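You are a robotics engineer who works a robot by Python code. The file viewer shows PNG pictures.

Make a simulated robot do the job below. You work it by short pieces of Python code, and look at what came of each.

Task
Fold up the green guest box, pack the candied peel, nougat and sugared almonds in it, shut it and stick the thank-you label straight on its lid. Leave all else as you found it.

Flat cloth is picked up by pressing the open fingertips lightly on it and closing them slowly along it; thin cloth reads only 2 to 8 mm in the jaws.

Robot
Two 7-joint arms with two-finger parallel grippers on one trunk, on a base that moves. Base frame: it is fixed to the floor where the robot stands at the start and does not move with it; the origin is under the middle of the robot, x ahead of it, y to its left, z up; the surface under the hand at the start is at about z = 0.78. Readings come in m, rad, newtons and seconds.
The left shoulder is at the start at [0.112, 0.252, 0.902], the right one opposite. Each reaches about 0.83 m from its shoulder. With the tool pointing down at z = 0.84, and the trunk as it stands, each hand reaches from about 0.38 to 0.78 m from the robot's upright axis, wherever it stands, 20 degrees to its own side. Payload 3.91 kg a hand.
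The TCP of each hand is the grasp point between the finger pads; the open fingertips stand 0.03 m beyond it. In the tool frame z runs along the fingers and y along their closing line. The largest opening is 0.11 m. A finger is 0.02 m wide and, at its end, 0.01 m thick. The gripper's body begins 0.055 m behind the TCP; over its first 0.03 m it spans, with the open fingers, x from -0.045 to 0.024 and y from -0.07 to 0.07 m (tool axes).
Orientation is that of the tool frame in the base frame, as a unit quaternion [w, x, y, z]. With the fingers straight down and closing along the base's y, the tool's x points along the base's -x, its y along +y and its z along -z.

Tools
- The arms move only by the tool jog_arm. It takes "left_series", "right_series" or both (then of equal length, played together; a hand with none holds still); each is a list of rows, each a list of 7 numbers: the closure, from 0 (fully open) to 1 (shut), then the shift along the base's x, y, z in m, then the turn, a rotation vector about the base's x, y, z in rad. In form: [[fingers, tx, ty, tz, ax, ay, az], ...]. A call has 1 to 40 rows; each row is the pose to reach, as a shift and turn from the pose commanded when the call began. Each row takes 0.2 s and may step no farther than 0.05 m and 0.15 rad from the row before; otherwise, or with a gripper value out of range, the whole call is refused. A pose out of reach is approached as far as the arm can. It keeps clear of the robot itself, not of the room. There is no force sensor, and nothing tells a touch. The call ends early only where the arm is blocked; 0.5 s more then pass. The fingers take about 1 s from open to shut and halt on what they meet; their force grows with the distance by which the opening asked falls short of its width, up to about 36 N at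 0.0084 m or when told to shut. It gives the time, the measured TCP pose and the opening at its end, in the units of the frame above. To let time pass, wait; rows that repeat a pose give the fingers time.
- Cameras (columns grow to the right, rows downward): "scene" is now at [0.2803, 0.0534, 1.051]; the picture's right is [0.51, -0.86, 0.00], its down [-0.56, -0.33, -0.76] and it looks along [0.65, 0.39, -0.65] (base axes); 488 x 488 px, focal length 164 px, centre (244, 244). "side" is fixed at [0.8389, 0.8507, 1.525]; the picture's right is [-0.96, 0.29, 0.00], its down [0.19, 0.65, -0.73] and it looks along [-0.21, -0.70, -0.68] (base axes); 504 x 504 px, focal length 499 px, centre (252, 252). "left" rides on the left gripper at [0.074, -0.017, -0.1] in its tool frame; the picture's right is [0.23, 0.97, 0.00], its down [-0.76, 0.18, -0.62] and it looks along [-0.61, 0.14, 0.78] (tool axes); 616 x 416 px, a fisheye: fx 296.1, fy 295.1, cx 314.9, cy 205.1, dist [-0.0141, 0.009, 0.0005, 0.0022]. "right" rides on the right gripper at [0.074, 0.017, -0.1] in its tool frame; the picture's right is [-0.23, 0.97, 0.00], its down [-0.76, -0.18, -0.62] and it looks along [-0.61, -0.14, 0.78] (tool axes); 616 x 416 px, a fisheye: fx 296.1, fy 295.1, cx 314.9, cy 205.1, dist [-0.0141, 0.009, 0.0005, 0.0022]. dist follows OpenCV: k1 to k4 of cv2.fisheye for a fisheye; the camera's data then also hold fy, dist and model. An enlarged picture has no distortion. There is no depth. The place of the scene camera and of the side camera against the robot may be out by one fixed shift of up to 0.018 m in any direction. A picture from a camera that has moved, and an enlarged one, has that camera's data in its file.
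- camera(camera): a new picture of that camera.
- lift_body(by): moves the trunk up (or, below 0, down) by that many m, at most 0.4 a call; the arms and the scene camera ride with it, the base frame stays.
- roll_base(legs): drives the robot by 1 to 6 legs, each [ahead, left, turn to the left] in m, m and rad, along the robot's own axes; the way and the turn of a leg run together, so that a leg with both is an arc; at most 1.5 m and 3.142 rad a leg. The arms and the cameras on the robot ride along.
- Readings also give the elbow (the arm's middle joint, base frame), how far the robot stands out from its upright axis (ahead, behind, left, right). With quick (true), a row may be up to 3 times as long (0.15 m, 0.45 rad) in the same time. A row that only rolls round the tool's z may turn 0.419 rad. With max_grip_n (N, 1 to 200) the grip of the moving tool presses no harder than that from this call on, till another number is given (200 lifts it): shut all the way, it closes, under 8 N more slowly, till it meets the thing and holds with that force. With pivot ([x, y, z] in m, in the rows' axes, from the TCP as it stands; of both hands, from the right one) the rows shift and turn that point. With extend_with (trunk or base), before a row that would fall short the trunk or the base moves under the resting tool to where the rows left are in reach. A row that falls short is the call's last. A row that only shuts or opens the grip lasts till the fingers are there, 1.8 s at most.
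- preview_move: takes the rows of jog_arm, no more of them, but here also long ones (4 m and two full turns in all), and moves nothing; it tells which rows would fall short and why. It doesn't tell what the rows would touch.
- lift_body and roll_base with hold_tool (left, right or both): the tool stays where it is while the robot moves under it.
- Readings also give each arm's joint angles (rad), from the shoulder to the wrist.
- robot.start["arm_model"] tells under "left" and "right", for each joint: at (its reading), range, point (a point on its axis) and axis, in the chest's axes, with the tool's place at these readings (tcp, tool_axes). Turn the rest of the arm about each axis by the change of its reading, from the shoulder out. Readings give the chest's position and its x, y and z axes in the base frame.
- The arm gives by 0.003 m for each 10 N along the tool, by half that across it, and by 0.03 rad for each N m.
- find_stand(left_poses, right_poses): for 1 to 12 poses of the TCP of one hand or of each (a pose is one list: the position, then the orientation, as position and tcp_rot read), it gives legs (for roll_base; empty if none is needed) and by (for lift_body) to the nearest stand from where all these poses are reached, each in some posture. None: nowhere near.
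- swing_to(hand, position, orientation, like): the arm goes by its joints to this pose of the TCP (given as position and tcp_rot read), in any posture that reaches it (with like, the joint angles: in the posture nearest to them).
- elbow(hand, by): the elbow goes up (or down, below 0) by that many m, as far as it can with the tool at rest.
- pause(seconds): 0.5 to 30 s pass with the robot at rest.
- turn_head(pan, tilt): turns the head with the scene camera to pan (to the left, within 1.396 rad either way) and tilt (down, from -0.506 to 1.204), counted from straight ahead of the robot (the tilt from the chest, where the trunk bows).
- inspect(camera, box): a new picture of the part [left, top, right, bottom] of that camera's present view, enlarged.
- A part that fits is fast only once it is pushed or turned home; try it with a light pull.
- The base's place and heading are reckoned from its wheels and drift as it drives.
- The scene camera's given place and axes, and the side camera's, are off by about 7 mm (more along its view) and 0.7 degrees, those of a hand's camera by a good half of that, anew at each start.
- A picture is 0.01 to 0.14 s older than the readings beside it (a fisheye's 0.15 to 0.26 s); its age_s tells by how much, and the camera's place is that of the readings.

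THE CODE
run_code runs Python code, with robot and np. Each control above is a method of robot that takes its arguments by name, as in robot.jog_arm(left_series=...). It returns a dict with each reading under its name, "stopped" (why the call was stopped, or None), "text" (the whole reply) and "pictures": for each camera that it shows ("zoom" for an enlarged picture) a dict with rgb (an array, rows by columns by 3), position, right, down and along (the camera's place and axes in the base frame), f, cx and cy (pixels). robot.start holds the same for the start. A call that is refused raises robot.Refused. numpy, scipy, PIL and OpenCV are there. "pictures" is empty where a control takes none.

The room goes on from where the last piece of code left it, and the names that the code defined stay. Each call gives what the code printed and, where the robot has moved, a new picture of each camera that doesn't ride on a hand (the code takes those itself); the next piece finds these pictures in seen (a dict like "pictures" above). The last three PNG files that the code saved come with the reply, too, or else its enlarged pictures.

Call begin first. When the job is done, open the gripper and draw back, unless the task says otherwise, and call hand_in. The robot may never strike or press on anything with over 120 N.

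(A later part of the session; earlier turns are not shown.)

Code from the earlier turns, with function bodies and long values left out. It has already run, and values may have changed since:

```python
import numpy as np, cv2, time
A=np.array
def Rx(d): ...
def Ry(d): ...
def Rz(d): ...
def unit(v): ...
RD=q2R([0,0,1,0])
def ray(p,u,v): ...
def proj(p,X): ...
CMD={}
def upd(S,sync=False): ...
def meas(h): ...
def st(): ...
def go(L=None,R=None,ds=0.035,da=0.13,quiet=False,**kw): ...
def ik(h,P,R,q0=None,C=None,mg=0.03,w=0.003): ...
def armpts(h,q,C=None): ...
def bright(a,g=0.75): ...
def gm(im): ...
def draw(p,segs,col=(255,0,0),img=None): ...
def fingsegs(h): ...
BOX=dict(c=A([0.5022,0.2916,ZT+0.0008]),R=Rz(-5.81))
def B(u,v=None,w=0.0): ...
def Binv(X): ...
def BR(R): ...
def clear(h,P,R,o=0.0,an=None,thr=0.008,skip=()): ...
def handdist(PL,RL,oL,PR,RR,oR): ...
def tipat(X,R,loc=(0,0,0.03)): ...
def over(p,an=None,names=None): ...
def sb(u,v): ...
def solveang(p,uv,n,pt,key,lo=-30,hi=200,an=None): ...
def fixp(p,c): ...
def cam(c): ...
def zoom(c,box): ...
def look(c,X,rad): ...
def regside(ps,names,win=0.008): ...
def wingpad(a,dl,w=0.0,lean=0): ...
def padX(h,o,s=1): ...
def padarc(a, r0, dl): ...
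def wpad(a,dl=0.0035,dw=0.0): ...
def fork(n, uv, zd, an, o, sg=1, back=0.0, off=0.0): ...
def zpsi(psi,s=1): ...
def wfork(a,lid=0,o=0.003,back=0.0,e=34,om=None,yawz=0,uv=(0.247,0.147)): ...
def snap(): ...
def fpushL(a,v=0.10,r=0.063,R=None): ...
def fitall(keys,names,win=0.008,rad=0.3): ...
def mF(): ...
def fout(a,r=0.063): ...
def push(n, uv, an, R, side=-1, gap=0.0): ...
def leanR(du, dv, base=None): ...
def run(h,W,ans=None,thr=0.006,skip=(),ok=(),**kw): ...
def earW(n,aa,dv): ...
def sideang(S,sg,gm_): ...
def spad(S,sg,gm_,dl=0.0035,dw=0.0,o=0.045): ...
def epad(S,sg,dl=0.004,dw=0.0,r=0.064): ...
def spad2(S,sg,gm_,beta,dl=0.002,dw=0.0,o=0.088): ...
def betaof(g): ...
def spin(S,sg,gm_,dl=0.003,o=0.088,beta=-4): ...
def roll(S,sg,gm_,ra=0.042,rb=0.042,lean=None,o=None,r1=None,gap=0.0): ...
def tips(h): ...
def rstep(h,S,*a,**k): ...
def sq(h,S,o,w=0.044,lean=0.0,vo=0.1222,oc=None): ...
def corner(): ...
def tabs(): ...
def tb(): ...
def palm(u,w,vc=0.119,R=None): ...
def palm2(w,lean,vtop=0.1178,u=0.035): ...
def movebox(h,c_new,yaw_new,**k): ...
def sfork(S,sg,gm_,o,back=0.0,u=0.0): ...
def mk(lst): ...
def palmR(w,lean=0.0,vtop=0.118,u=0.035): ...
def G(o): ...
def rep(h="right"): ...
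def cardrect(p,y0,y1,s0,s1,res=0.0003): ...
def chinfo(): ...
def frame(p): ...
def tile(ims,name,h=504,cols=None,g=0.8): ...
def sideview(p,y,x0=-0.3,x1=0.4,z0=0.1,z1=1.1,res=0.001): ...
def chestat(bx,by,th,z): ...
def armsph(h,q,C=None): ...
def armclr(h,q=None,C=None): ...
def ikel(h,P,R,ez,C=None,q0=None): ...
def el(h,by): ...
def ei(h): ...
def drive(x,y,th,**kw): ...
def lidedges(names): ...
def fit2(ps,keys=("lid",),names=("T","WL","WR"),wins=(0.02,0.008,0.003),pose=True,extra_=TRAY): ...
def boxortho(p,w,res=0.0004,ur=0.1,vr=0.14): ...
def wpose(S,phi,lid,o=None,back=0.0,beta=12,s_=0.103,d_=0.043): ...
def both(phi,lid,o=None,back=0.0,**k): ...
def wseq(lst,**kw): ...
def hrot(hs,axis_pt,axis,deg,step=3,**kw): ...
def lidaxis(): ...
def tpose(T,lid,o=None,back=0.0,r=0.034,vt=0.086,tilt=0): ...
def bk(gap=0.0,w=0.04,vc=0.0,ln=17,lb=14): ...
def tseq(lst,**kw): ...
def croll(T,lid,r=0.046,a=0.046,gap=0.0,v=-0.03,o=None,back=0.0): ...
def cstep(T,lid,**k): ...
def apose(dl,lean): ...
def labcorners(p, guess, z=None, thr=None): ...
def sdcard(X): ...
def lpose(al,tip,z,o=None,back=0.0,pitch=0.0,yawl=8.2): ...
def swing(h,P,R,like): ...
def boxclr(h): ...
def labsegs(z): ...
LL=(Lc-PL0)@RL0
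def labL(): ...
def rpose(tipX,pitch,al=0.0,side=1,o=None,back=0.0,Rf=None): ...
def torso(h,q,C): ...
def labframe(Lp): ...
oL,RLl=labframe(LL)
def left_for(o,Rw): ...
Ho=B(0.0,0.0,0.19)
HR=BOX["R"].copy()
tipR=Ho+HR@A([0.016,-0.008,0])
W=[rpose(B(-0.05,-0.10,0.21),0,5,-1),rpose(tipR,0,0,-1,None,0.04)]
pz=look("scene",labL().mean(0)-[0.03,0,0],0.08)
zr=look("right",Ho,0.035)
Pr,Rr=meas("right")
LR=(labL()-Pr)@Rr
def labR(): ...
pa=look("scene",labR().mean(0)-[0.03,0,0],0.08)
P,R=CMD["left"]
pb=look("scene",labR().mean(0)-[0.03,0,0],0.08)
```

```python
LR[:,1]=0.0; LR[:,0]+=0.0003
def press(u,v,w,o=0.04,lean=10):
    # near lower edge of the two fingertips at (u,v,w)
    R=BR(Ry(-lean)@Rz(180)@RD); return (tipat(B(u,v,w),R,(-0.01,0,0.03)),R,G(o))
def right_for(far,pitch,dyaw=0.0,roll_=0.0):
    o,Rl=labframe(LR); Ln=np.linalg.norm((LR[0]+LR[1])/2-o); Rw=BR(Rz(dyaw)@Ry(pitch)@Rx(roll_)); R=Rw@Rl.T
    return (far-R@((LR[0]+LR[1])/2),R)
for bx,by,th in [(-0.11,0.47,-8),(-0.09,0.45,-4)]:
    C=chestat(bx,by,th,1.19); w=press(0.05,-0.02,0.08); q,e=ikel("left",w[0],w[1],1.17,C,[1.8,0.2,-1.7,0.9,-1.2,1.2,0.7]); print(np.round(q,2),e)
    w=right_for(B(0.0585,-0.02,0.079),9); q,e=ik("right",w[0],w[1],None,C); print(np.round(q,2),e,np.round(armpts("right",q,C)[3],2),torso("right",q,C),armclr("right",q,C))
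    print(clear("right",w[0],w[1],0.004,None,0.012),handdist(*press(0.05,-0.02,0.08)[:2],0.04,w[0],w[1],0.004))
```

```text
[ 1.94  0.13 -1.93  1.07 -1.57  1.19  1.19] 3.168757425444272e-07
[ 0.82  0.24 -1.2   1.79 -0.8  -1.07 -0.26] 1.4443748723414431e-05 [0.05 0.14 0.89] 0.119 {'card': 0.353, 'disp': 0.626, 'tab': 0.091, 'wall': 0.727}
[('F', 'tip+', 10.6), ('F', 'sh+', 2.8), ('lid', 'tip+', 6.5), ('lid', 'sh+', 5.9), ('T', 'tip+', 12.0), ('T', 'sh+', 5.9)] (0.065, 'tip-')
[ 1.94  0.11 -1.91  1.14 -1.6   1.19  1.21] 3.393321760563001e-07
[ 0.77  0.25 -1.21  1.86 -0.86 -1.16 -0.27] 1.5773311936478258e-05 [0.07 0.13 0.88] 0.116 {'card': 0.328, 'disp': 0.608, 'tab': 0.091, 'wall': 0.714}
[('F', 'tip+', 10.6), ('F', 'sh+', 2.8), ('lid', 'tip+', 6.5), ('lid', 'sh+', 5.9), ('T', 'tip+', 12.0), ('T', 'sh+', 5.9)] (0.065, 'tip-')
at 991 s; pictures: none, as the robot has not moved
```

```python
P,R=CMD["left"]; go(L=[(P-0.04*R[:,2]+[0,0,0.03],)],quiet=True)
drive(-0.10,0.46,-5); upd(robot.turn_head(pan=0.1,tilt=0.75))
ps=[look("scene",B(0,0,0.06),0.2)]
run("right",[right_for(B(0.0585,-0.02,0.16),4)],thr=0.015,quiet=True,ds=0.025)
run("right",[right_for(B(0.0585,-0.02,0.10),9)],thr=0.015,quiet=True,ds=0.02); ei("right")
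W=[(B(0.04,0.12,0.23),BR(Rx(-45)@Rz(180)@RD),G(0.04)),press(0.03,0.0,0.19,lean=5)]
run("left",W,thr=0.02); ei("left")
pl=cam("left"); ph=look("scene",B(0,0,0.07),0.16)
tile([draw(p,[list(labR())+[labR()[0]]],(0,0,255),over(p,names=["lid","F","SL","SR"])) for p in (pl,ph)],"a.png",h=720,g=1)
```

```text
base [-0.0978, 0.4589, -0.089] None [] [0.661, 0.28, 0.479, 0.448]
check right {} q [ 0.84  0.26 -1.18  1.97 -0.82 -1.2  -0.35]
check right {} q [ 0.8   0.26 -1.19  1.88 -0.8  -1.16 -0.31]
[0.382 0.424 0.902] elbow [0.068, 0.1333, 0.8883] [ 0.8   0.26 -1.19  1.89 -0.8  -1.16 -0.3 ] {'card': 0.334, 'disp': 0.612, 'tab': 0.105, 'wall': 0.717} 1.1936
check left {'ik': (0.0196, 0), 'jlim': (0.006, 0)} q [ 2.46 -0.06 -2.54  1.22 -0.67  0.97  0.91]
L [0.4893 0.4609 1.0022] err mm [-0.1 -0.1  0.4] rot deg [0.1 0.2 0.2] open 0.0403 q [ 2.46 -0.06 -2.54  1.22 -0.66  0.98  0.91]
R [0.3847 0.4242 0.9019] err mm [0.1 0.4 0.5] rot deg [ 0.3 -0.1  0.2] open 0.0007 q [ 0.8   0.26 -1.2   1.89 -0.8  -1.16 -0.3 ]
[0.489 0.461 1.002] elbow [0.2641, 0.6427, 1.3284] [ 2.46 -0.06 -2.54  1.22 -0.66  0.98  0.91] {'card': 0.439, 'disp': 0.63, 'tab': 0.352, 'wall': 0.509} 1.1936
at 1001 s; pictures: scene, side, a.png
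```

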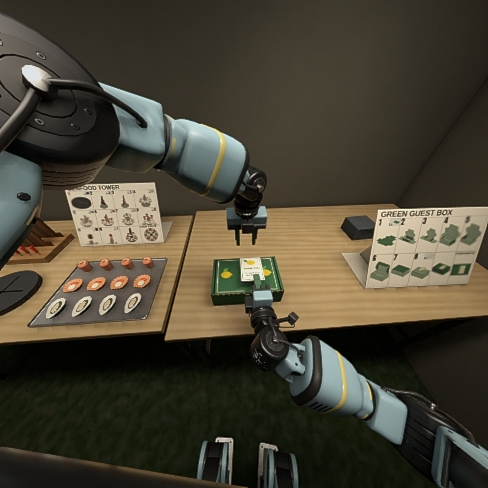

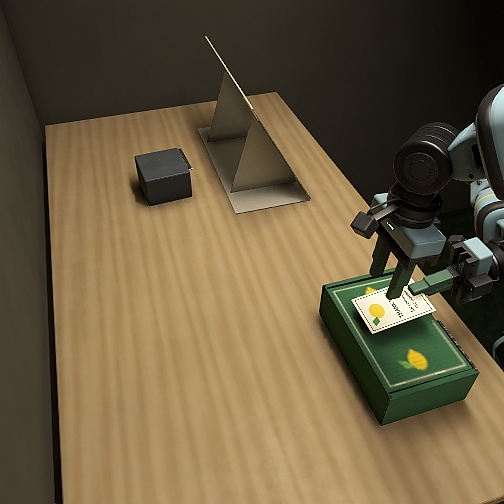

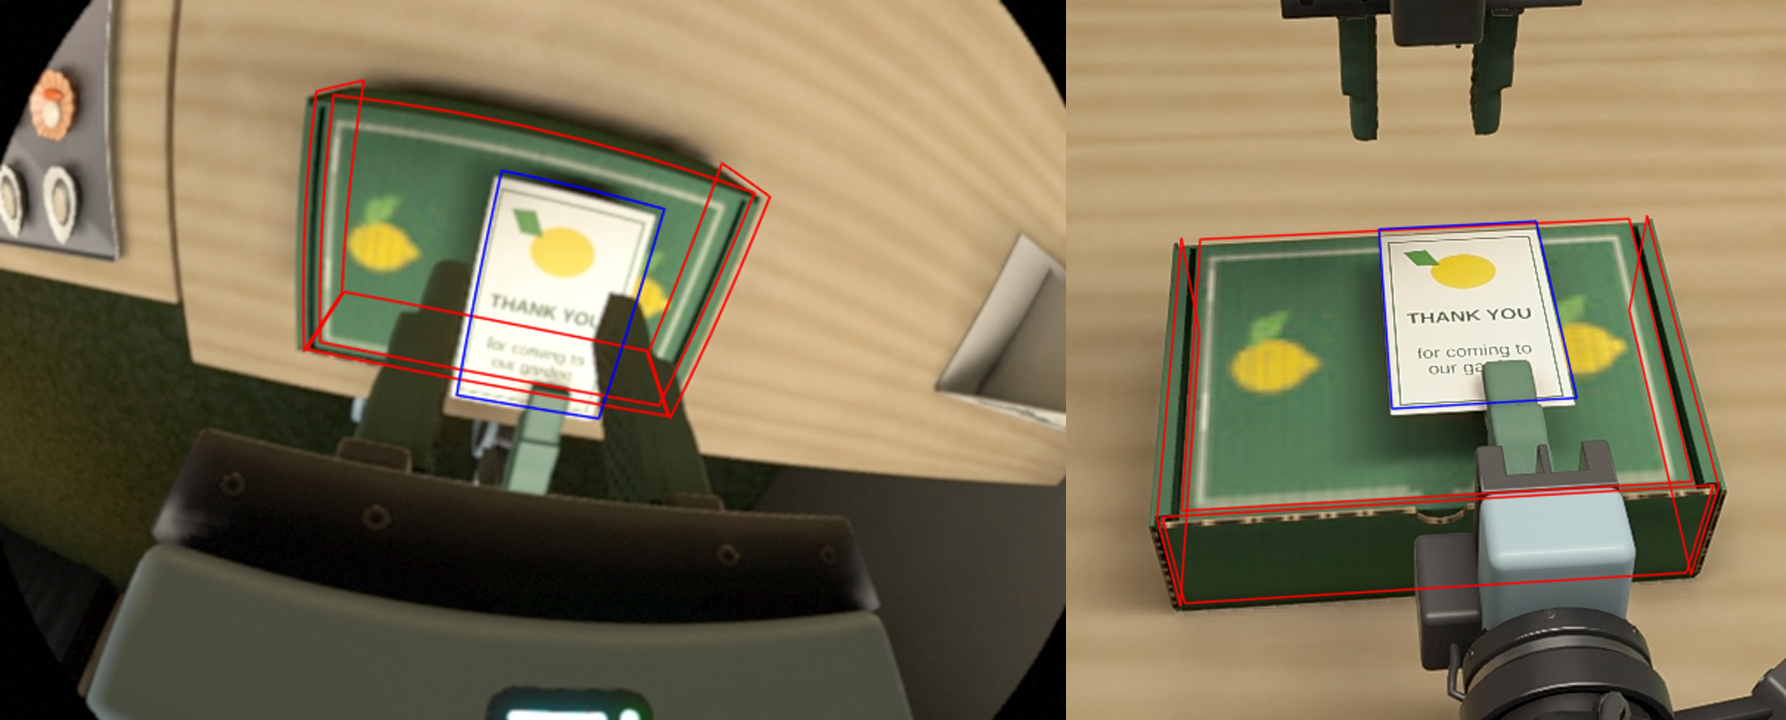

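```python
go(R=[right_for(B(0.0585,-0.02,0.086),9)],ds=0.005,quiet=True)
go(L=[press(0.045,-0.005,0.19,o=0.11,lean=2)],quiet=True); upd(robot.pause(seconds=1)); st()
def edgeline(p,Xa,Xb,nout,ch,win=0.006,sign=-1,n=40):
    # strongest step in channel ch across the 3D segment; returns pixel points
    pts=[]
    for t in np.linspace(0,1,n):
        X=Xa+(Xb-Xa)*t; ts=np.linspace(-win,win,81); q=proj(p,X+ts[:,None]*nout).astype(np.float32); H,W=ch.shape
        if q.min()<1 or q[:,0].max()>W-2 or q[:,1].max()>H-2: continue
        s=cv2.remap(ch,q[None,:,0],q[None,:,1],cv2.INTER_LINEAR)[0]; d=sign*np.gradient(cv2.GaussianBlur(s[None],(0,0),1.5)[0]); j=np.argmax(d)
        if j<4 or j>76: continue
        w=np.clip(d-0.5*d[j],0,None)*(np.abs(np.arange(81)-j)<10); pts.append((w@q)/w.sum())
    return A(pts)
def toplane(p,pts,X0,n):
    out=[]
    for u,v in pts: d=ray(p,u,v); o=A(p["position"]); out.append(o+d*((X0-o)@n)/(d@n))
    return Binv(A(out))
def lfit(Q,ax):
    x,y=Q[:,ax],Q[:,1-ax]; k=np.ones(len(x),bool)
    for _ in range(4): c=np.polyfit(x[k],y[k],1); r=y-np.polyval(c,x); k=np.abs(r)<max(2.5*np.median(np.abs(r))*1.5,1e-4)
    return c,np.degrees(np.arctan(c[0]))*(1 if ax==0 else -1),int(k.sum()),float(np.std(r[k])*1000)
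def measure(p,Lp,tag=""):
    rgb=p["rgb"].astype(np.float32); red=cv2.GaussianBlur(rgb[...,2],(0,0),0.7); grn=cv2.GaussianBlur(gm(p["rgb"]).astype(np.float32),(0,0),1.0); o,Rl=labframe(Lp); res={}
    for nm,(a,b,nn,ax) in dict(left=(Lp[0],Lp[3],Rl[:,1],0),right=(Lp[1],Lp[2],-Rl[:,1],0),far=(Lp[0],Lp[1],Rl[:,0],1),near=(Lp[3],Lp[2],-Rl[:,0],1)).items():
        pts=edgeline(p,a+(b-a)*0.06,a+(b-a)*0.94,nn,red,0.0045+0.002)
        if len(pts)>8: res["lab_"+nm]=lfit(toplane(p,pts,o,Rl[:,2]),ax)
    Rb=BOX["R"]
    for nm,(a,b,nn,ax) in dict(left=(B(-.065,.1222,.081),B(.065,.1222,.081),Rb[:,1],0),right=(B(-.065,-.1222,.081),B(.065,-.1222,.081),-Rb[:,1],0)).items():
        pts=edgeline(p,a,b,nn,grn,0.008)
        if len(pts)>8: res["box_"+nm]=lfit(toplane(p,pts,B(0,0,.081),Rb[:,2]),ax)
    for k,(c,a,n,s) in res.items(): print(tag,k,"offset mm %.1f"%(c[1]*1000),"angle %.2f"%a,"n",n,"sd %.2f"%s)
    return res
zl_=look("left",B(0,-0.005,0.08),0.135); zh=look("scene",B(0,0,0.08),0.15)
measure(zl_,labR(),"L"); measure(zh,labR(),"H")
tile([boxortho(zl_,0.083,0.0003),boxortho(zh,0.083,0.0003)],"a.png",h=660)
```

```text
L [0.5064 0.4583 1.0023] err mm [0.1 1.  1. ] rot deg [ 0.4 -0.   0.2] open 0.1097 q [ 2.37 -0.05 -2.47  1.05 -0.69  1.11  0.86]
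R [0.3832 0.4239 0.8885] err mm [-1.4  0.1  1.1] rot deg [ 0.2 -0.2  0.1] open 0.0007 q [ 0.79  0.26 -1.2   1.85 -0.83 -1.14 -0.26]
L lab_left offset mm 20.1 angle -0.05 n 40 sd 0.03
L lab_right offset mm -57.3 angle -0.01 n 40 sd 0.03
L lab_far offset mm 54.4 angle -0.08 n 40 sd 0.03
L lab_near offset mm -60.4 angle 0.17 n 28 sd 0.08
L box_left offset mm 123.8 angle 0.15 n 28 sd 0.03
L box_right offset mm -121.1 angle 0.37 n 40 sd 0.36
H lab_left offset mm 19.0 angle -0.05 n 40 sd 0.05
H lab_right offset mm -57.9 angle -0.04 n 40 sd 0.04
H lab_far offset mm 54.2 angle -0.11 n 40 sd 0.12
H lab_near offset mm -59.5 angle 1.31 n 36 sd 1.01
H box_left offset mm 122.9 angle 0.12 n 40 sd 0.05
H box_right offset mm -121.8 angle 0.27 n 40 sd 0.03
at 1005 s; pictures: scene, side, a.png
```

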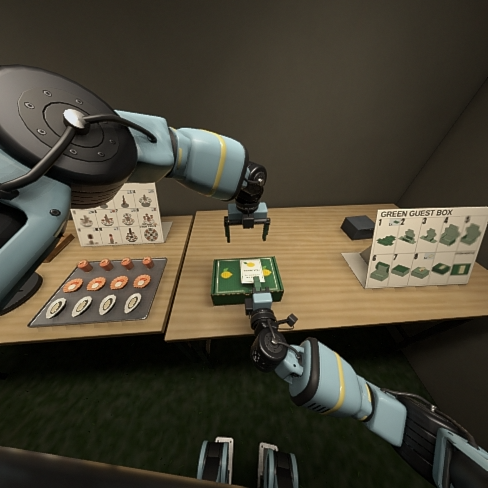

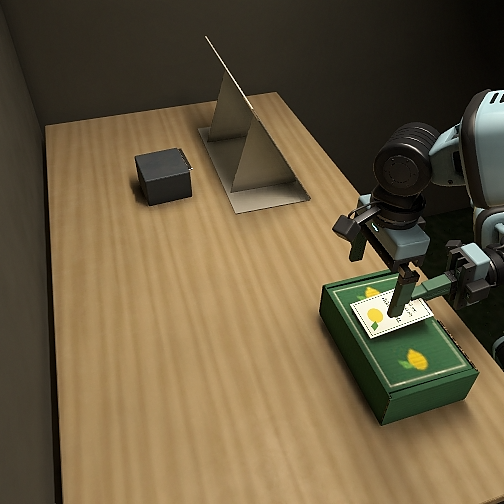

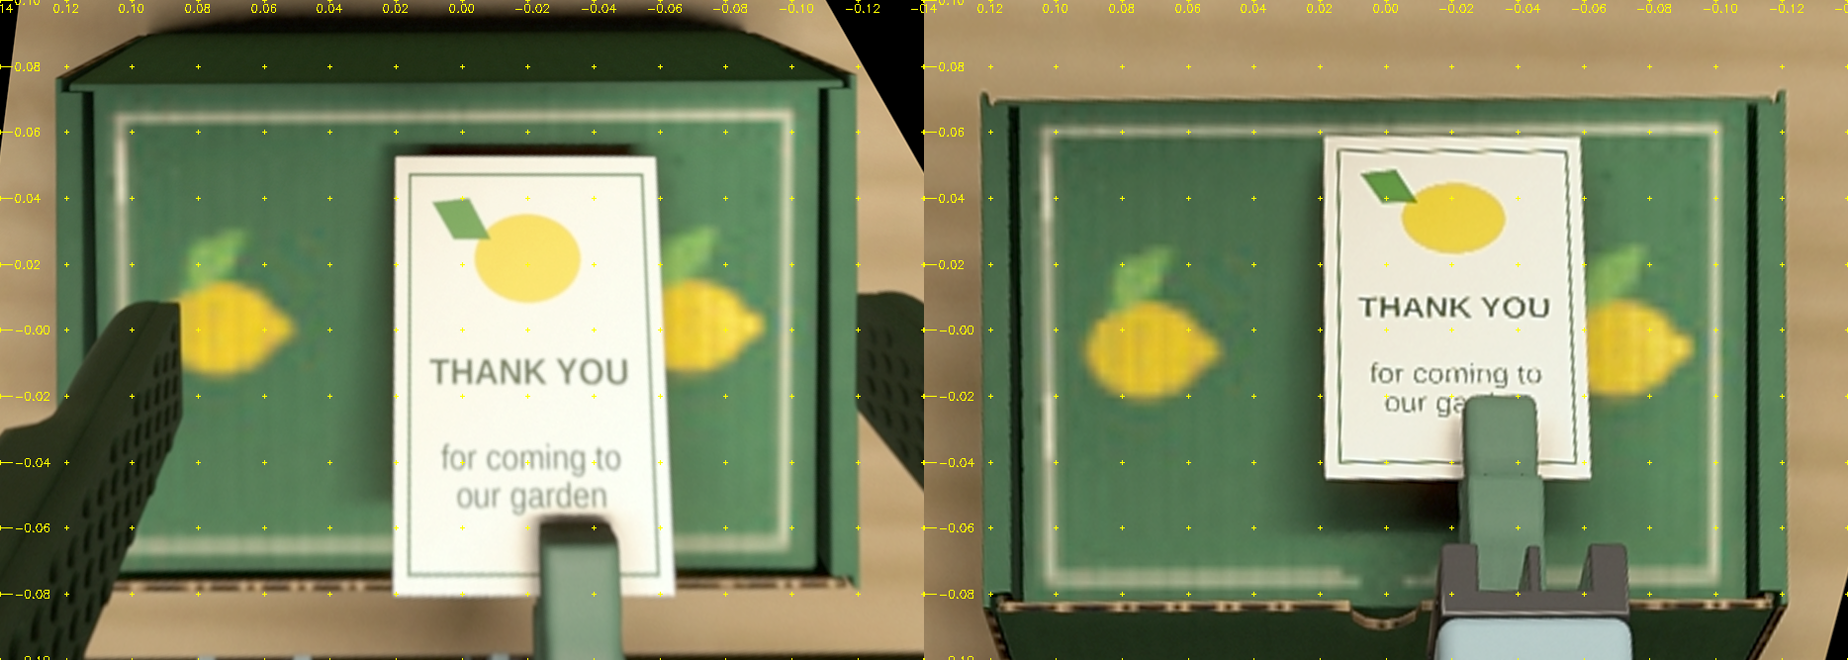

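```python
far=lambda w: B(0.0585,-0.0197,w)
go(R=[right_for(far(0.081),9,0.3)],ds=0.003,quiet=True); upd(robot.pause(seconds=1)); st(); print(Binv(labR()))
zr=look("right",B(0.055,-0.03,0.08),0.06); zs=look("side",B(0.03,-0.02,0.08)+[0.006,-0.03,0],0.09)
tile([np.rot90(zr["rgb"],-1),zs],"a.png",h=800,g=0.6)
```

```text
L [0.5063 0.4583 1.0023] err mm [-0.  1.  1.] rot deg [ 0.3 -0.2  0.2] open 0.1097 q [ 2.37 -0.05 -2.47  1.05 -0.69  1.11  0.86]
R [0.3832 0.4238 0.8844] err mm [-1.4  0.3  2. ] rot deg [ 0.2 -0.1 -0.2] open 0.0007 q [ 0.78  0.26 -1.21  1.84 -0.84 -1.13 -0.25]
[[ 0.0569  0.0191  0.0836]
 [ 0.0574 -0.0585  0.0833]
 [-0.0581 -0.0587  0.1013]
 [-0.0586  0.0189  0.1015]]
at 1007 s; pictures: scene, side, a.png
```

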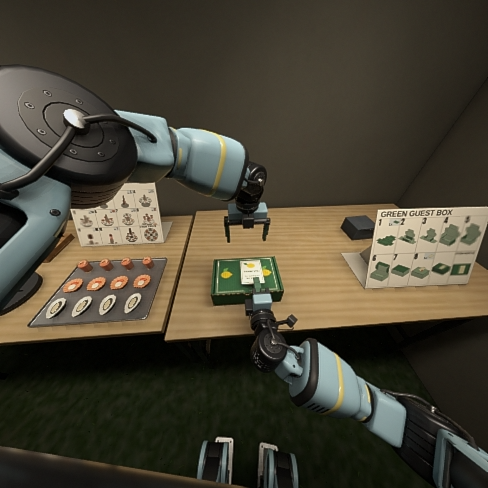

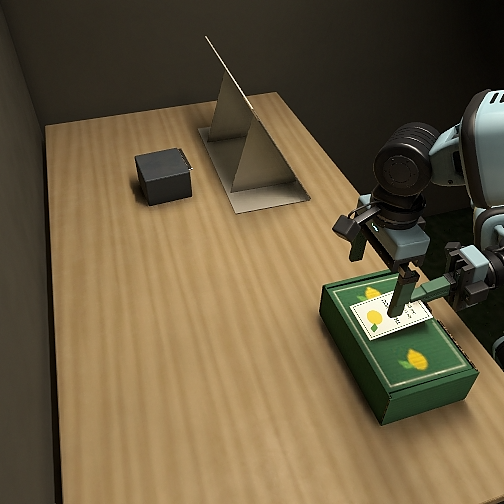

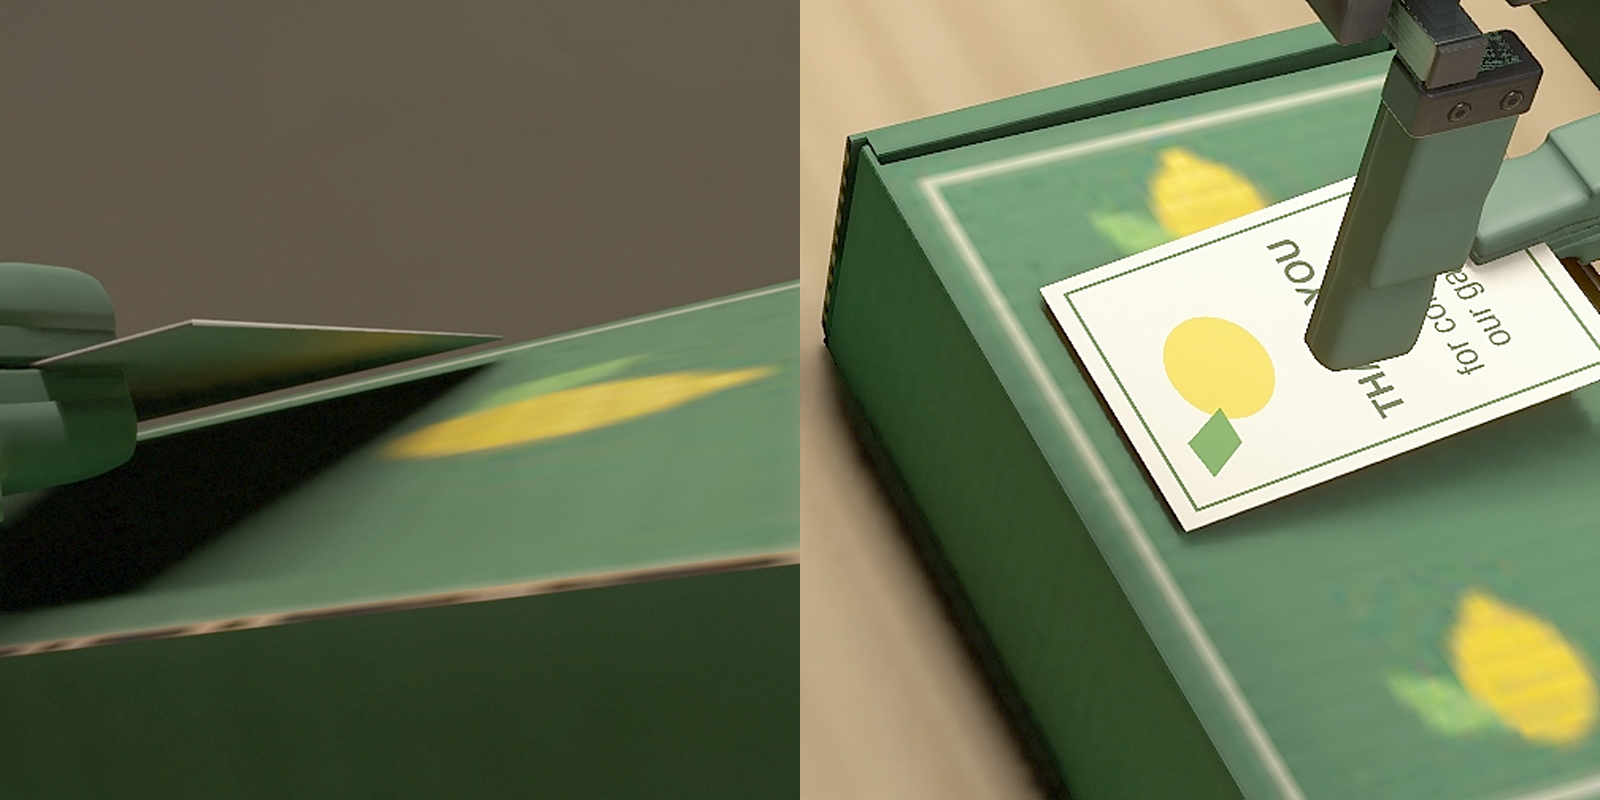

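```python
go(R=[right_for(far(0.0775),9,0.3)],ds=0.001,quiet=True); upd(robot.pause(seconds=0.8)); print(Binv(labR()))
zr=look("right",B(0.055,-0.03,0.08),0.06)
go(L=[press(0.047,-0.02,0.13,0.04,8)],quiet=True,ds=0.02); upd(robot.pause(seconds=0.5))
go(L=[press(0.047,-0.02,0.09,0.04,8)],quiet=True,ds=0.01); upd(robot.pause(seconds=0.8)); st()
zr2=look("right",B(0.055,-0.03,0.08),0.06); zh=look("scene",B(0.0,-0.02,0.08),0.1)
tile([np.rot90(zr["rgb"],-1),np.rot90(zr2["rgb"],-1),zh],"a.png",h=630,g=0.6)
```

```text
[[ 0.0564  0.0178  0.0793]
 [ 0.0567 -0.0599  0.079 ]
 [-0.0589 -0.0598  0.097 ]
 [-0.0592  0.0178  0.0972]]
L [0.5058 0.4423 0.9034] err mm [-0.5  0.1  1.3] rot deg [0.1 0.1 0.3] open 0.0394 q [ 2.08  0.01 -2.22  1.05 -1.23  1.04  1.12]
R [0.3832 0.4237 0.8794] err mm [-1.4  0.2  0.5] rot deg [-0.1 -0.2  0.1] open 0.0007 q [ 0.78  0.27 -1.21  1.83 -0.84 -1.12 -0.24]
at 1012 s; pictures: scene, side, a.png
```

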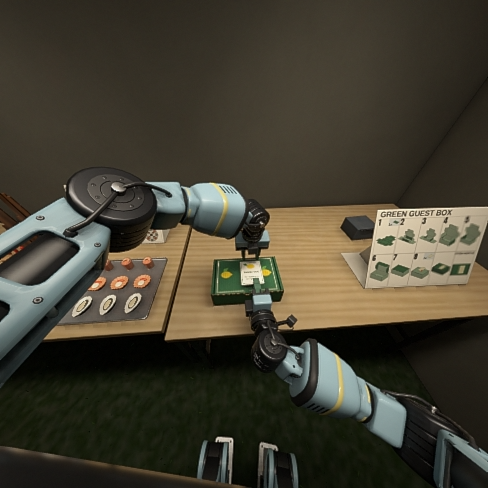

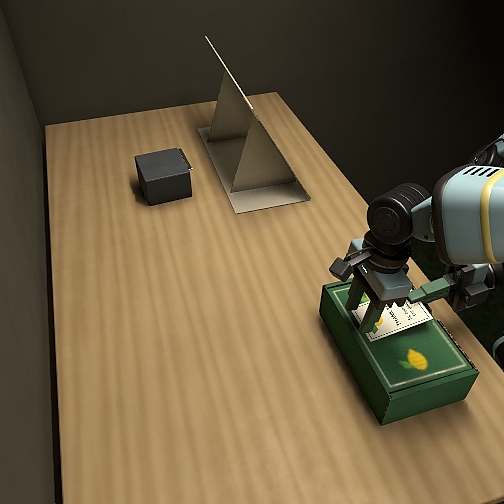

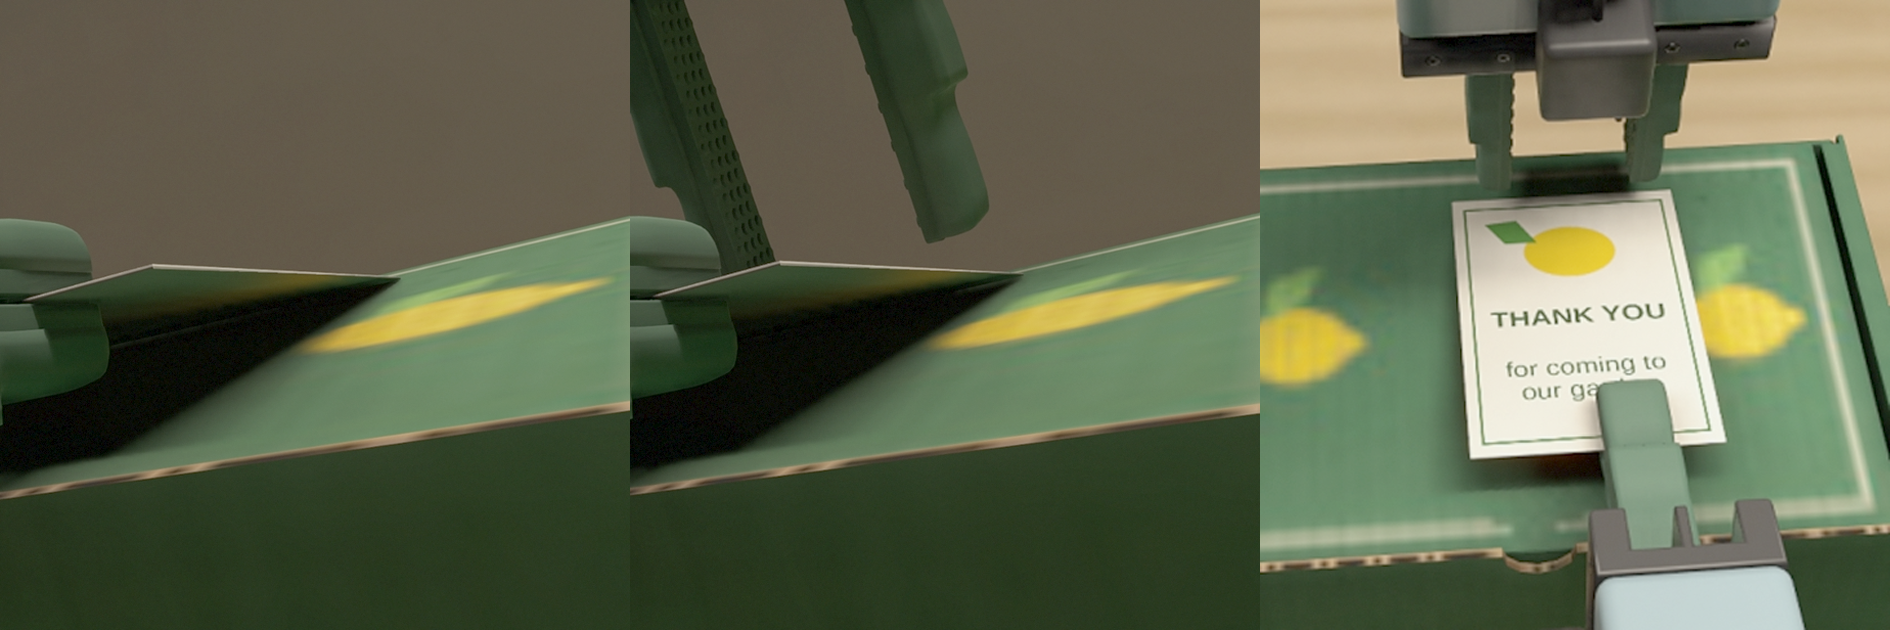

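```python
go(L=[press(0.0435,-0.0205,0.086,0.04,8)],quiet=True,ds=0.003)
for w_ in (0.082,0.080,0.078):
    go(L=[press(0.0435,-0.0205,w_,0.04,8)],quiet=True,ds=0.001); upd(robot.pause(seconds=0.6))
    P,R=meas("left"); print(w_,np.round(Binv(P+R@[-0.01,0,0.03]),4),np.round((P-CMD["left"][0])*1000,1),"R",np.round((meas("right")[0]-CMD["right"][0])*1000,1))
zr2=look("right",B(0.055,-0.03,0.08),0.06); zh=look("scene",B(0.0,-0.02,0.08),0.1)
tile([np.rot90(zr2["rgb"],-1),zh],"a.png",h=750,g=0.6)
```

```text
0.082 [ 0.0429 -0.0192  0.083 ] [-0.6  1.2  1. ] R [-1.4  0.2  0.5]
0.08 [ 0.0433 -0.0198  0.0814] [-0.2  0.6  1.4] R [-1.5  0.2  0.4]
0.078 [ 0.0433 -0.0199  0.0813] [-0.2  0.6  3.3] R [-1.5  0.2  0.3]
at 1017 s; pictures: scene, side, a.png
```

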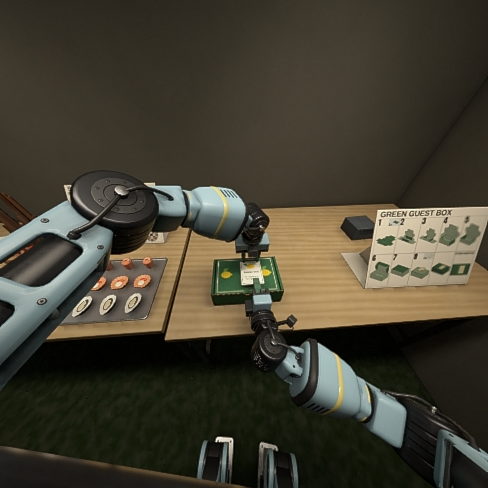

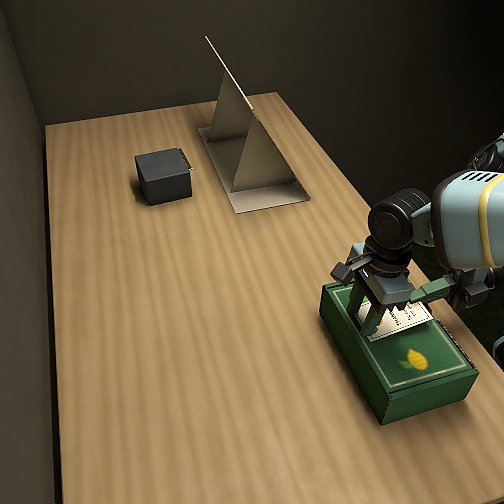

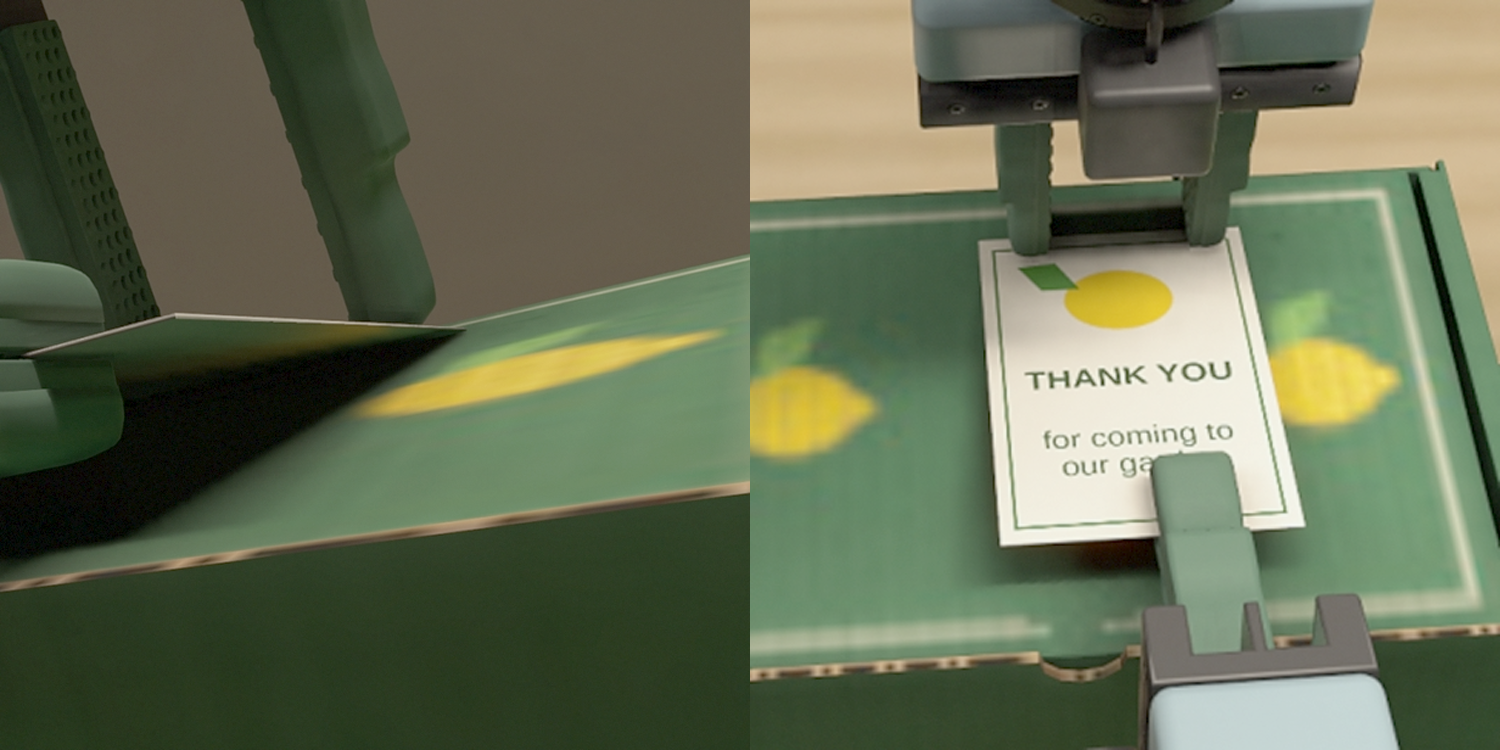

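```python
go(L=[press(0.0435,-0.0205,0.0772,0.04,8)],quiet=True)
go(R=[(None,None,G(0.005))],max_grip_n=200,quiet=True); upd(robot.pause(seconds=0.7)); st()
za=look("right",B(0.03,-0.03,0.085),0.075)
P,R=CMD["right"]; go(R=[(P-0.012*R[:,2],)],ds=0.002,quiet=True); upd(robot.pause(seconds=0.5))
zb=look("right",B(0.03,-0.03,0.085),0.075); zh=look("scene",B(0.0,-0.02,0.08),0.1)
tile([np.rot90(za["rgb"],-1),np.rot90(zb["rgb"],-1),zh],"a.png",h=630,g=0.6); st()
```

```text
L [0.5026 0.442  0.8932] err mm [-0.2  0.5  3.9] rot deg [0.  0.1 0.3] open 0.0394 q [ 2.06  0.01 -2.22  1.06 -1.24  1.03  1.13]
R [0.3827 0.4237 0.8793] err mm [-1.9  0.2  0.4] rot deg [-0.  -0.2  0.1] open 0.0042 q [ 0.78  0.27 -1.21  1.83 -0.84 -1.12 -0.24]
L [0.5026 0.442  0.8932] err mm [-0.2  0.5  3.9] rot deg [0.  0.1 0.3] open 0.0394 q [ 2.06  0.01 -2.22  1.06 -1.24  1.03  1.13]
R [0.3717 0.4227 0.8809] err mm [-1.1  0.2  0.2] rot deg [-0.  -0.2  0.1] open 0.0042 q [ 0.76  0.28 -1.22  1.87 -0.85 -1.14 -0.25]
at 1020 s; pictures: scene, side, a.png
```

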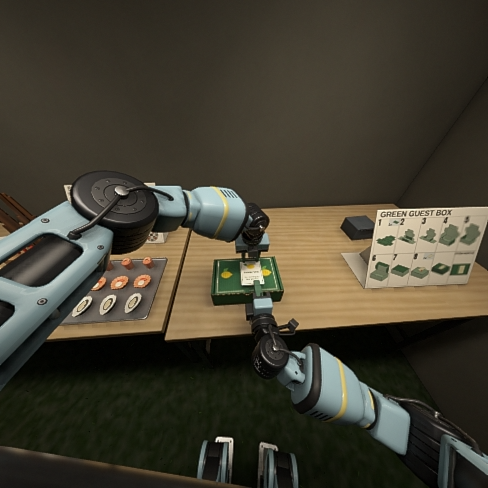

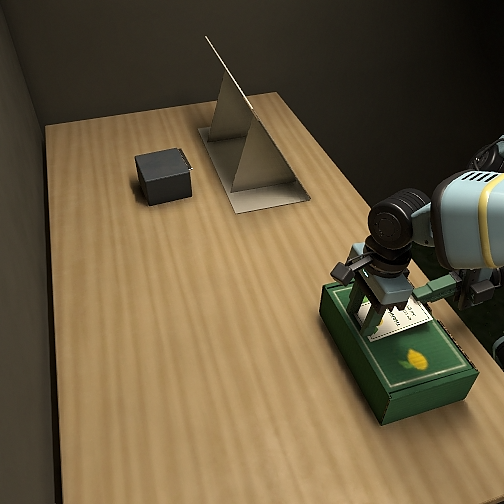

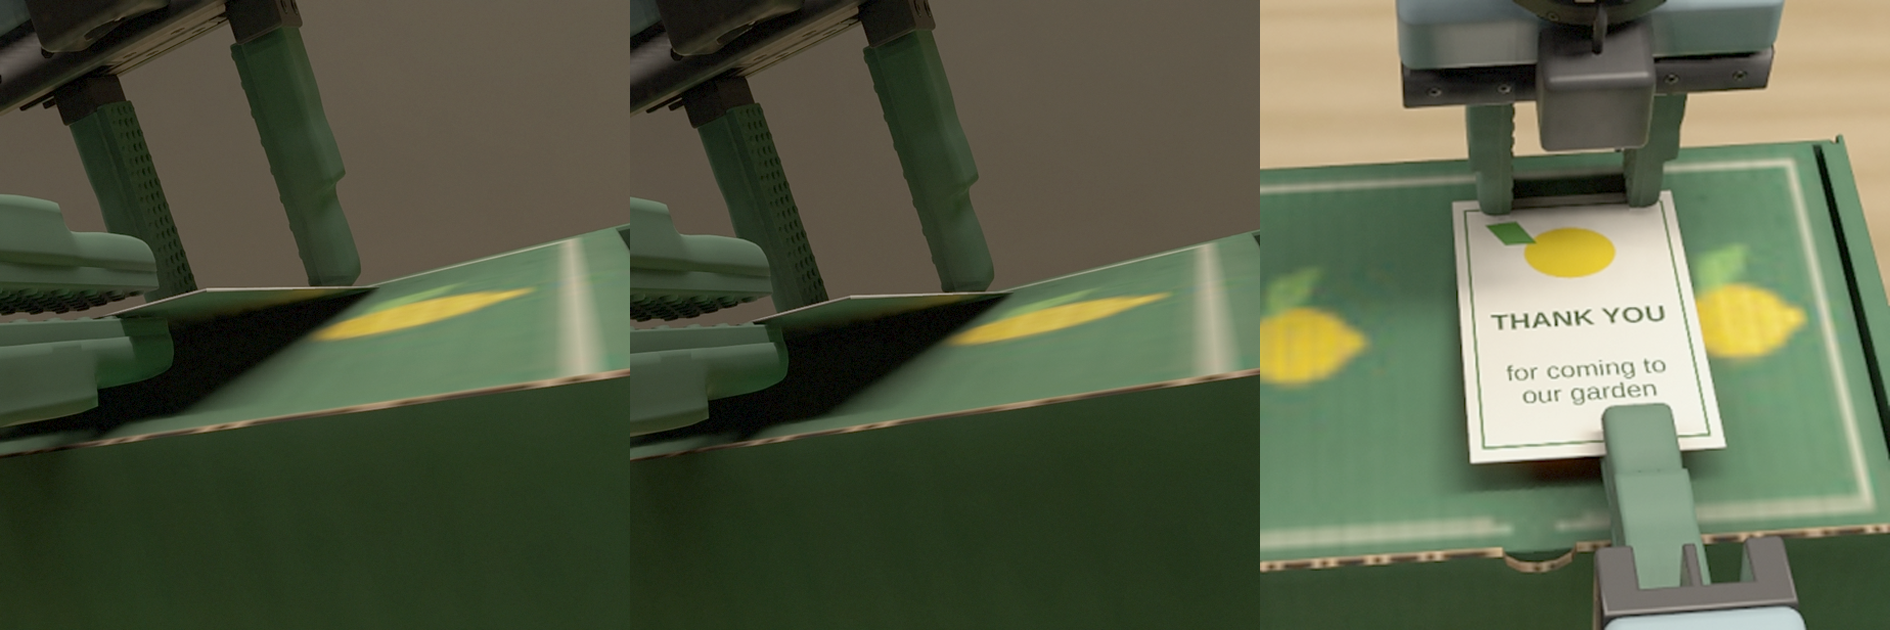

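```python
P,R=CMD["right"]; go(R=[(P-0.012*R[:,2],)],ds=0.0015,quiet=True); upd(robot.pause(seconds=0.5))
zb=look("right",B(0.0,-0.03,0.08),0.085)
go(R=[(P-0.05*R[:,2]+[0,0,0.005],)],ds=0.01,quiet=True); upd(robot.pause(seconds=0.5)); st()
zh=look("scene",B(0.0,0,0.08),0.15)
Lflat=B(A([[0.055,0.0185,0.0792],[0.055,-0.059,0.0792],[-0.062,-0.059,0.0765],[-0.062,0.0185,0.0765]]))
measure(zh,Lflat,"H")
tile([np.rot90(zb["rgb"],-1),zh],"a.png",h=800,g=0.7)
```

```text
L [0.5031 0.4432 0.8905] err mm [0.3 1.7 1.2] rot deg [0.1 0.1 0.3] open 0.0394 q [ 2.07  0.01 -2.22  1.06 -1.24  1.03  1.13]
R [0.3221 0.4181 0.8957] err mm [-1.5 -0.6  2.1] rot deg [-0.  -0.2  0.1] open 0.0041 q [ 0.69  0.32 -1.26  2.03 -0.9  -1.23 -0.3 ]
H lab_left offset mm 19.4 angle 0.26 n 40 sd 0.04
H lab_right offset mm -57.4 angle 0.22 n 40 sd 0.04
H lab_far offset mm 55.0 angle 0.77 n 30 sd 2.85
H lab_near offset mm -61.8 angle 0.25 n 40 sd 0.06
H box_left offset mm 122.7 angle 0.02 n 40 sd 0.07
H box_right offset mm -121.9 angle 0.31 n 40 sd 0.05
at 1024 s; pictures: scene, side, a.png
```

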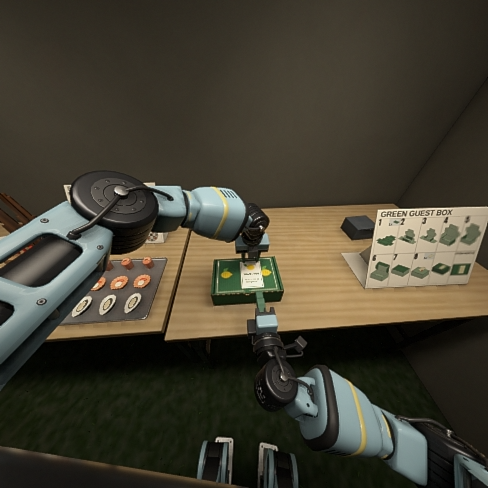

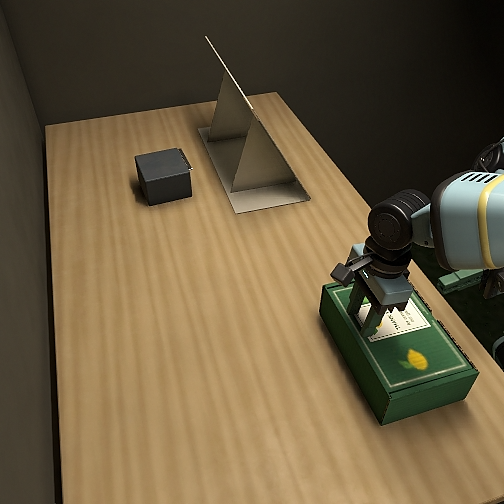

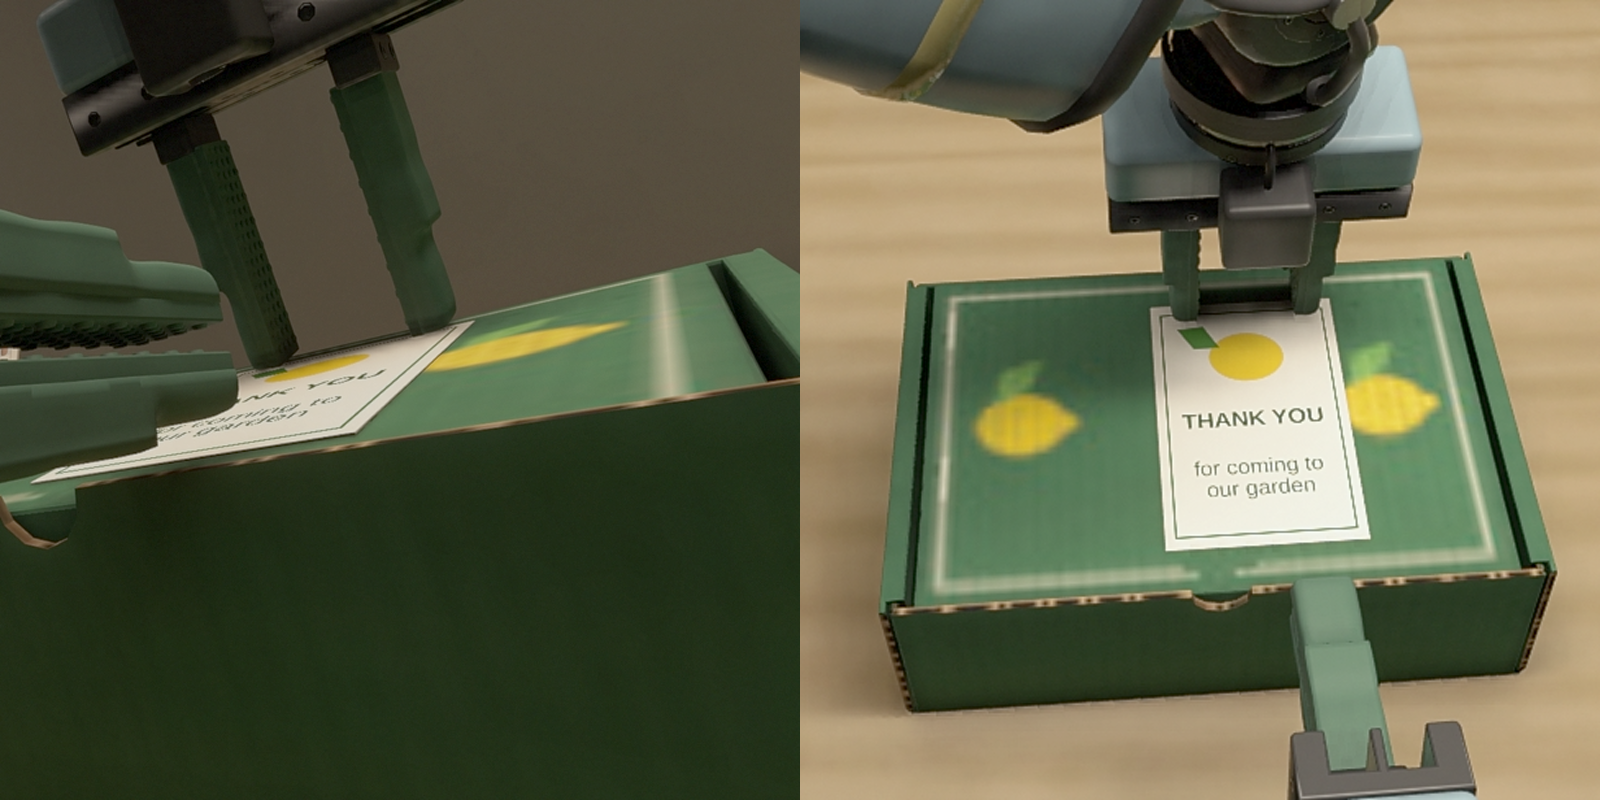

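```python
P,R=CMD["right"]; run("right",[(P+[0,-0.06,0.03],),(B(-0.10,-0.2,0.2),)],thr=0.015,quiet=True); ei("right")
def lidw(u): return 0.0783-(0.0435-u)*0.032
def dab(u,v,o,d=0.0045,lean=4,first=False):
    if not first:
        go(L=[press(u,v,lidw(u)+0.012,o,lean)],quiet=True,ds=0.02); upd(robot.pause(seconds=0.5))
    go(L=[press(u,v,lidw(u)-d,o,8 if first else lean)],quiet=True,ds=0.002); upd(robot.pause(seconds=1.5))
    P,R=meas("left"); print(u,v,o,np.round(Binv(P+R@[-0.01,0,0.03]),4),"err",np.round((P-CMD["left"][0])*1000,1))
    P,R=CMD["left"]; go(L=[(P+[0,0,d+0.012],)],quiet=True,ds=0.004)
dab(0.0435,-0.0205,0.04,first=True)
dab(-0.012,-0.02,0.04); dab(-0.054,-0.02,0.04)
zh=look("scene",B(0.0,0,0.08),0.15); tile([zh,cam("left")],"a.png",h=700)
```

```text
check right {} q [ 0.82  0.81 -1.    2.32 -0.47 -1.1  -0.31]
[0.368 0.25  0.982] elbow [0.0281, -0.0309, 0.9699] [ 0.82  0.82 -1.    2.33 -0.46 -1.09 -0.31] {'card': 0.324, 'disp': 0.571, 'tab': 0.184, 'wall': 0.554} 1.1941
0.0435 -0.0205 0.04 [ 0.0438 -0.0188  0.0782] err [0.2 1.7 4.4]
-0.012 -0.02 0.04 [-0.0132 -0.0189  0.0778] err [-1.3  0.9  5.8]
-0.054 -0.02 0.04 [-0.0544 -0.0189  0.0764] err [-0.6  1.   5.7]
at 1043 s; pictures: scene, side, a.png
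```

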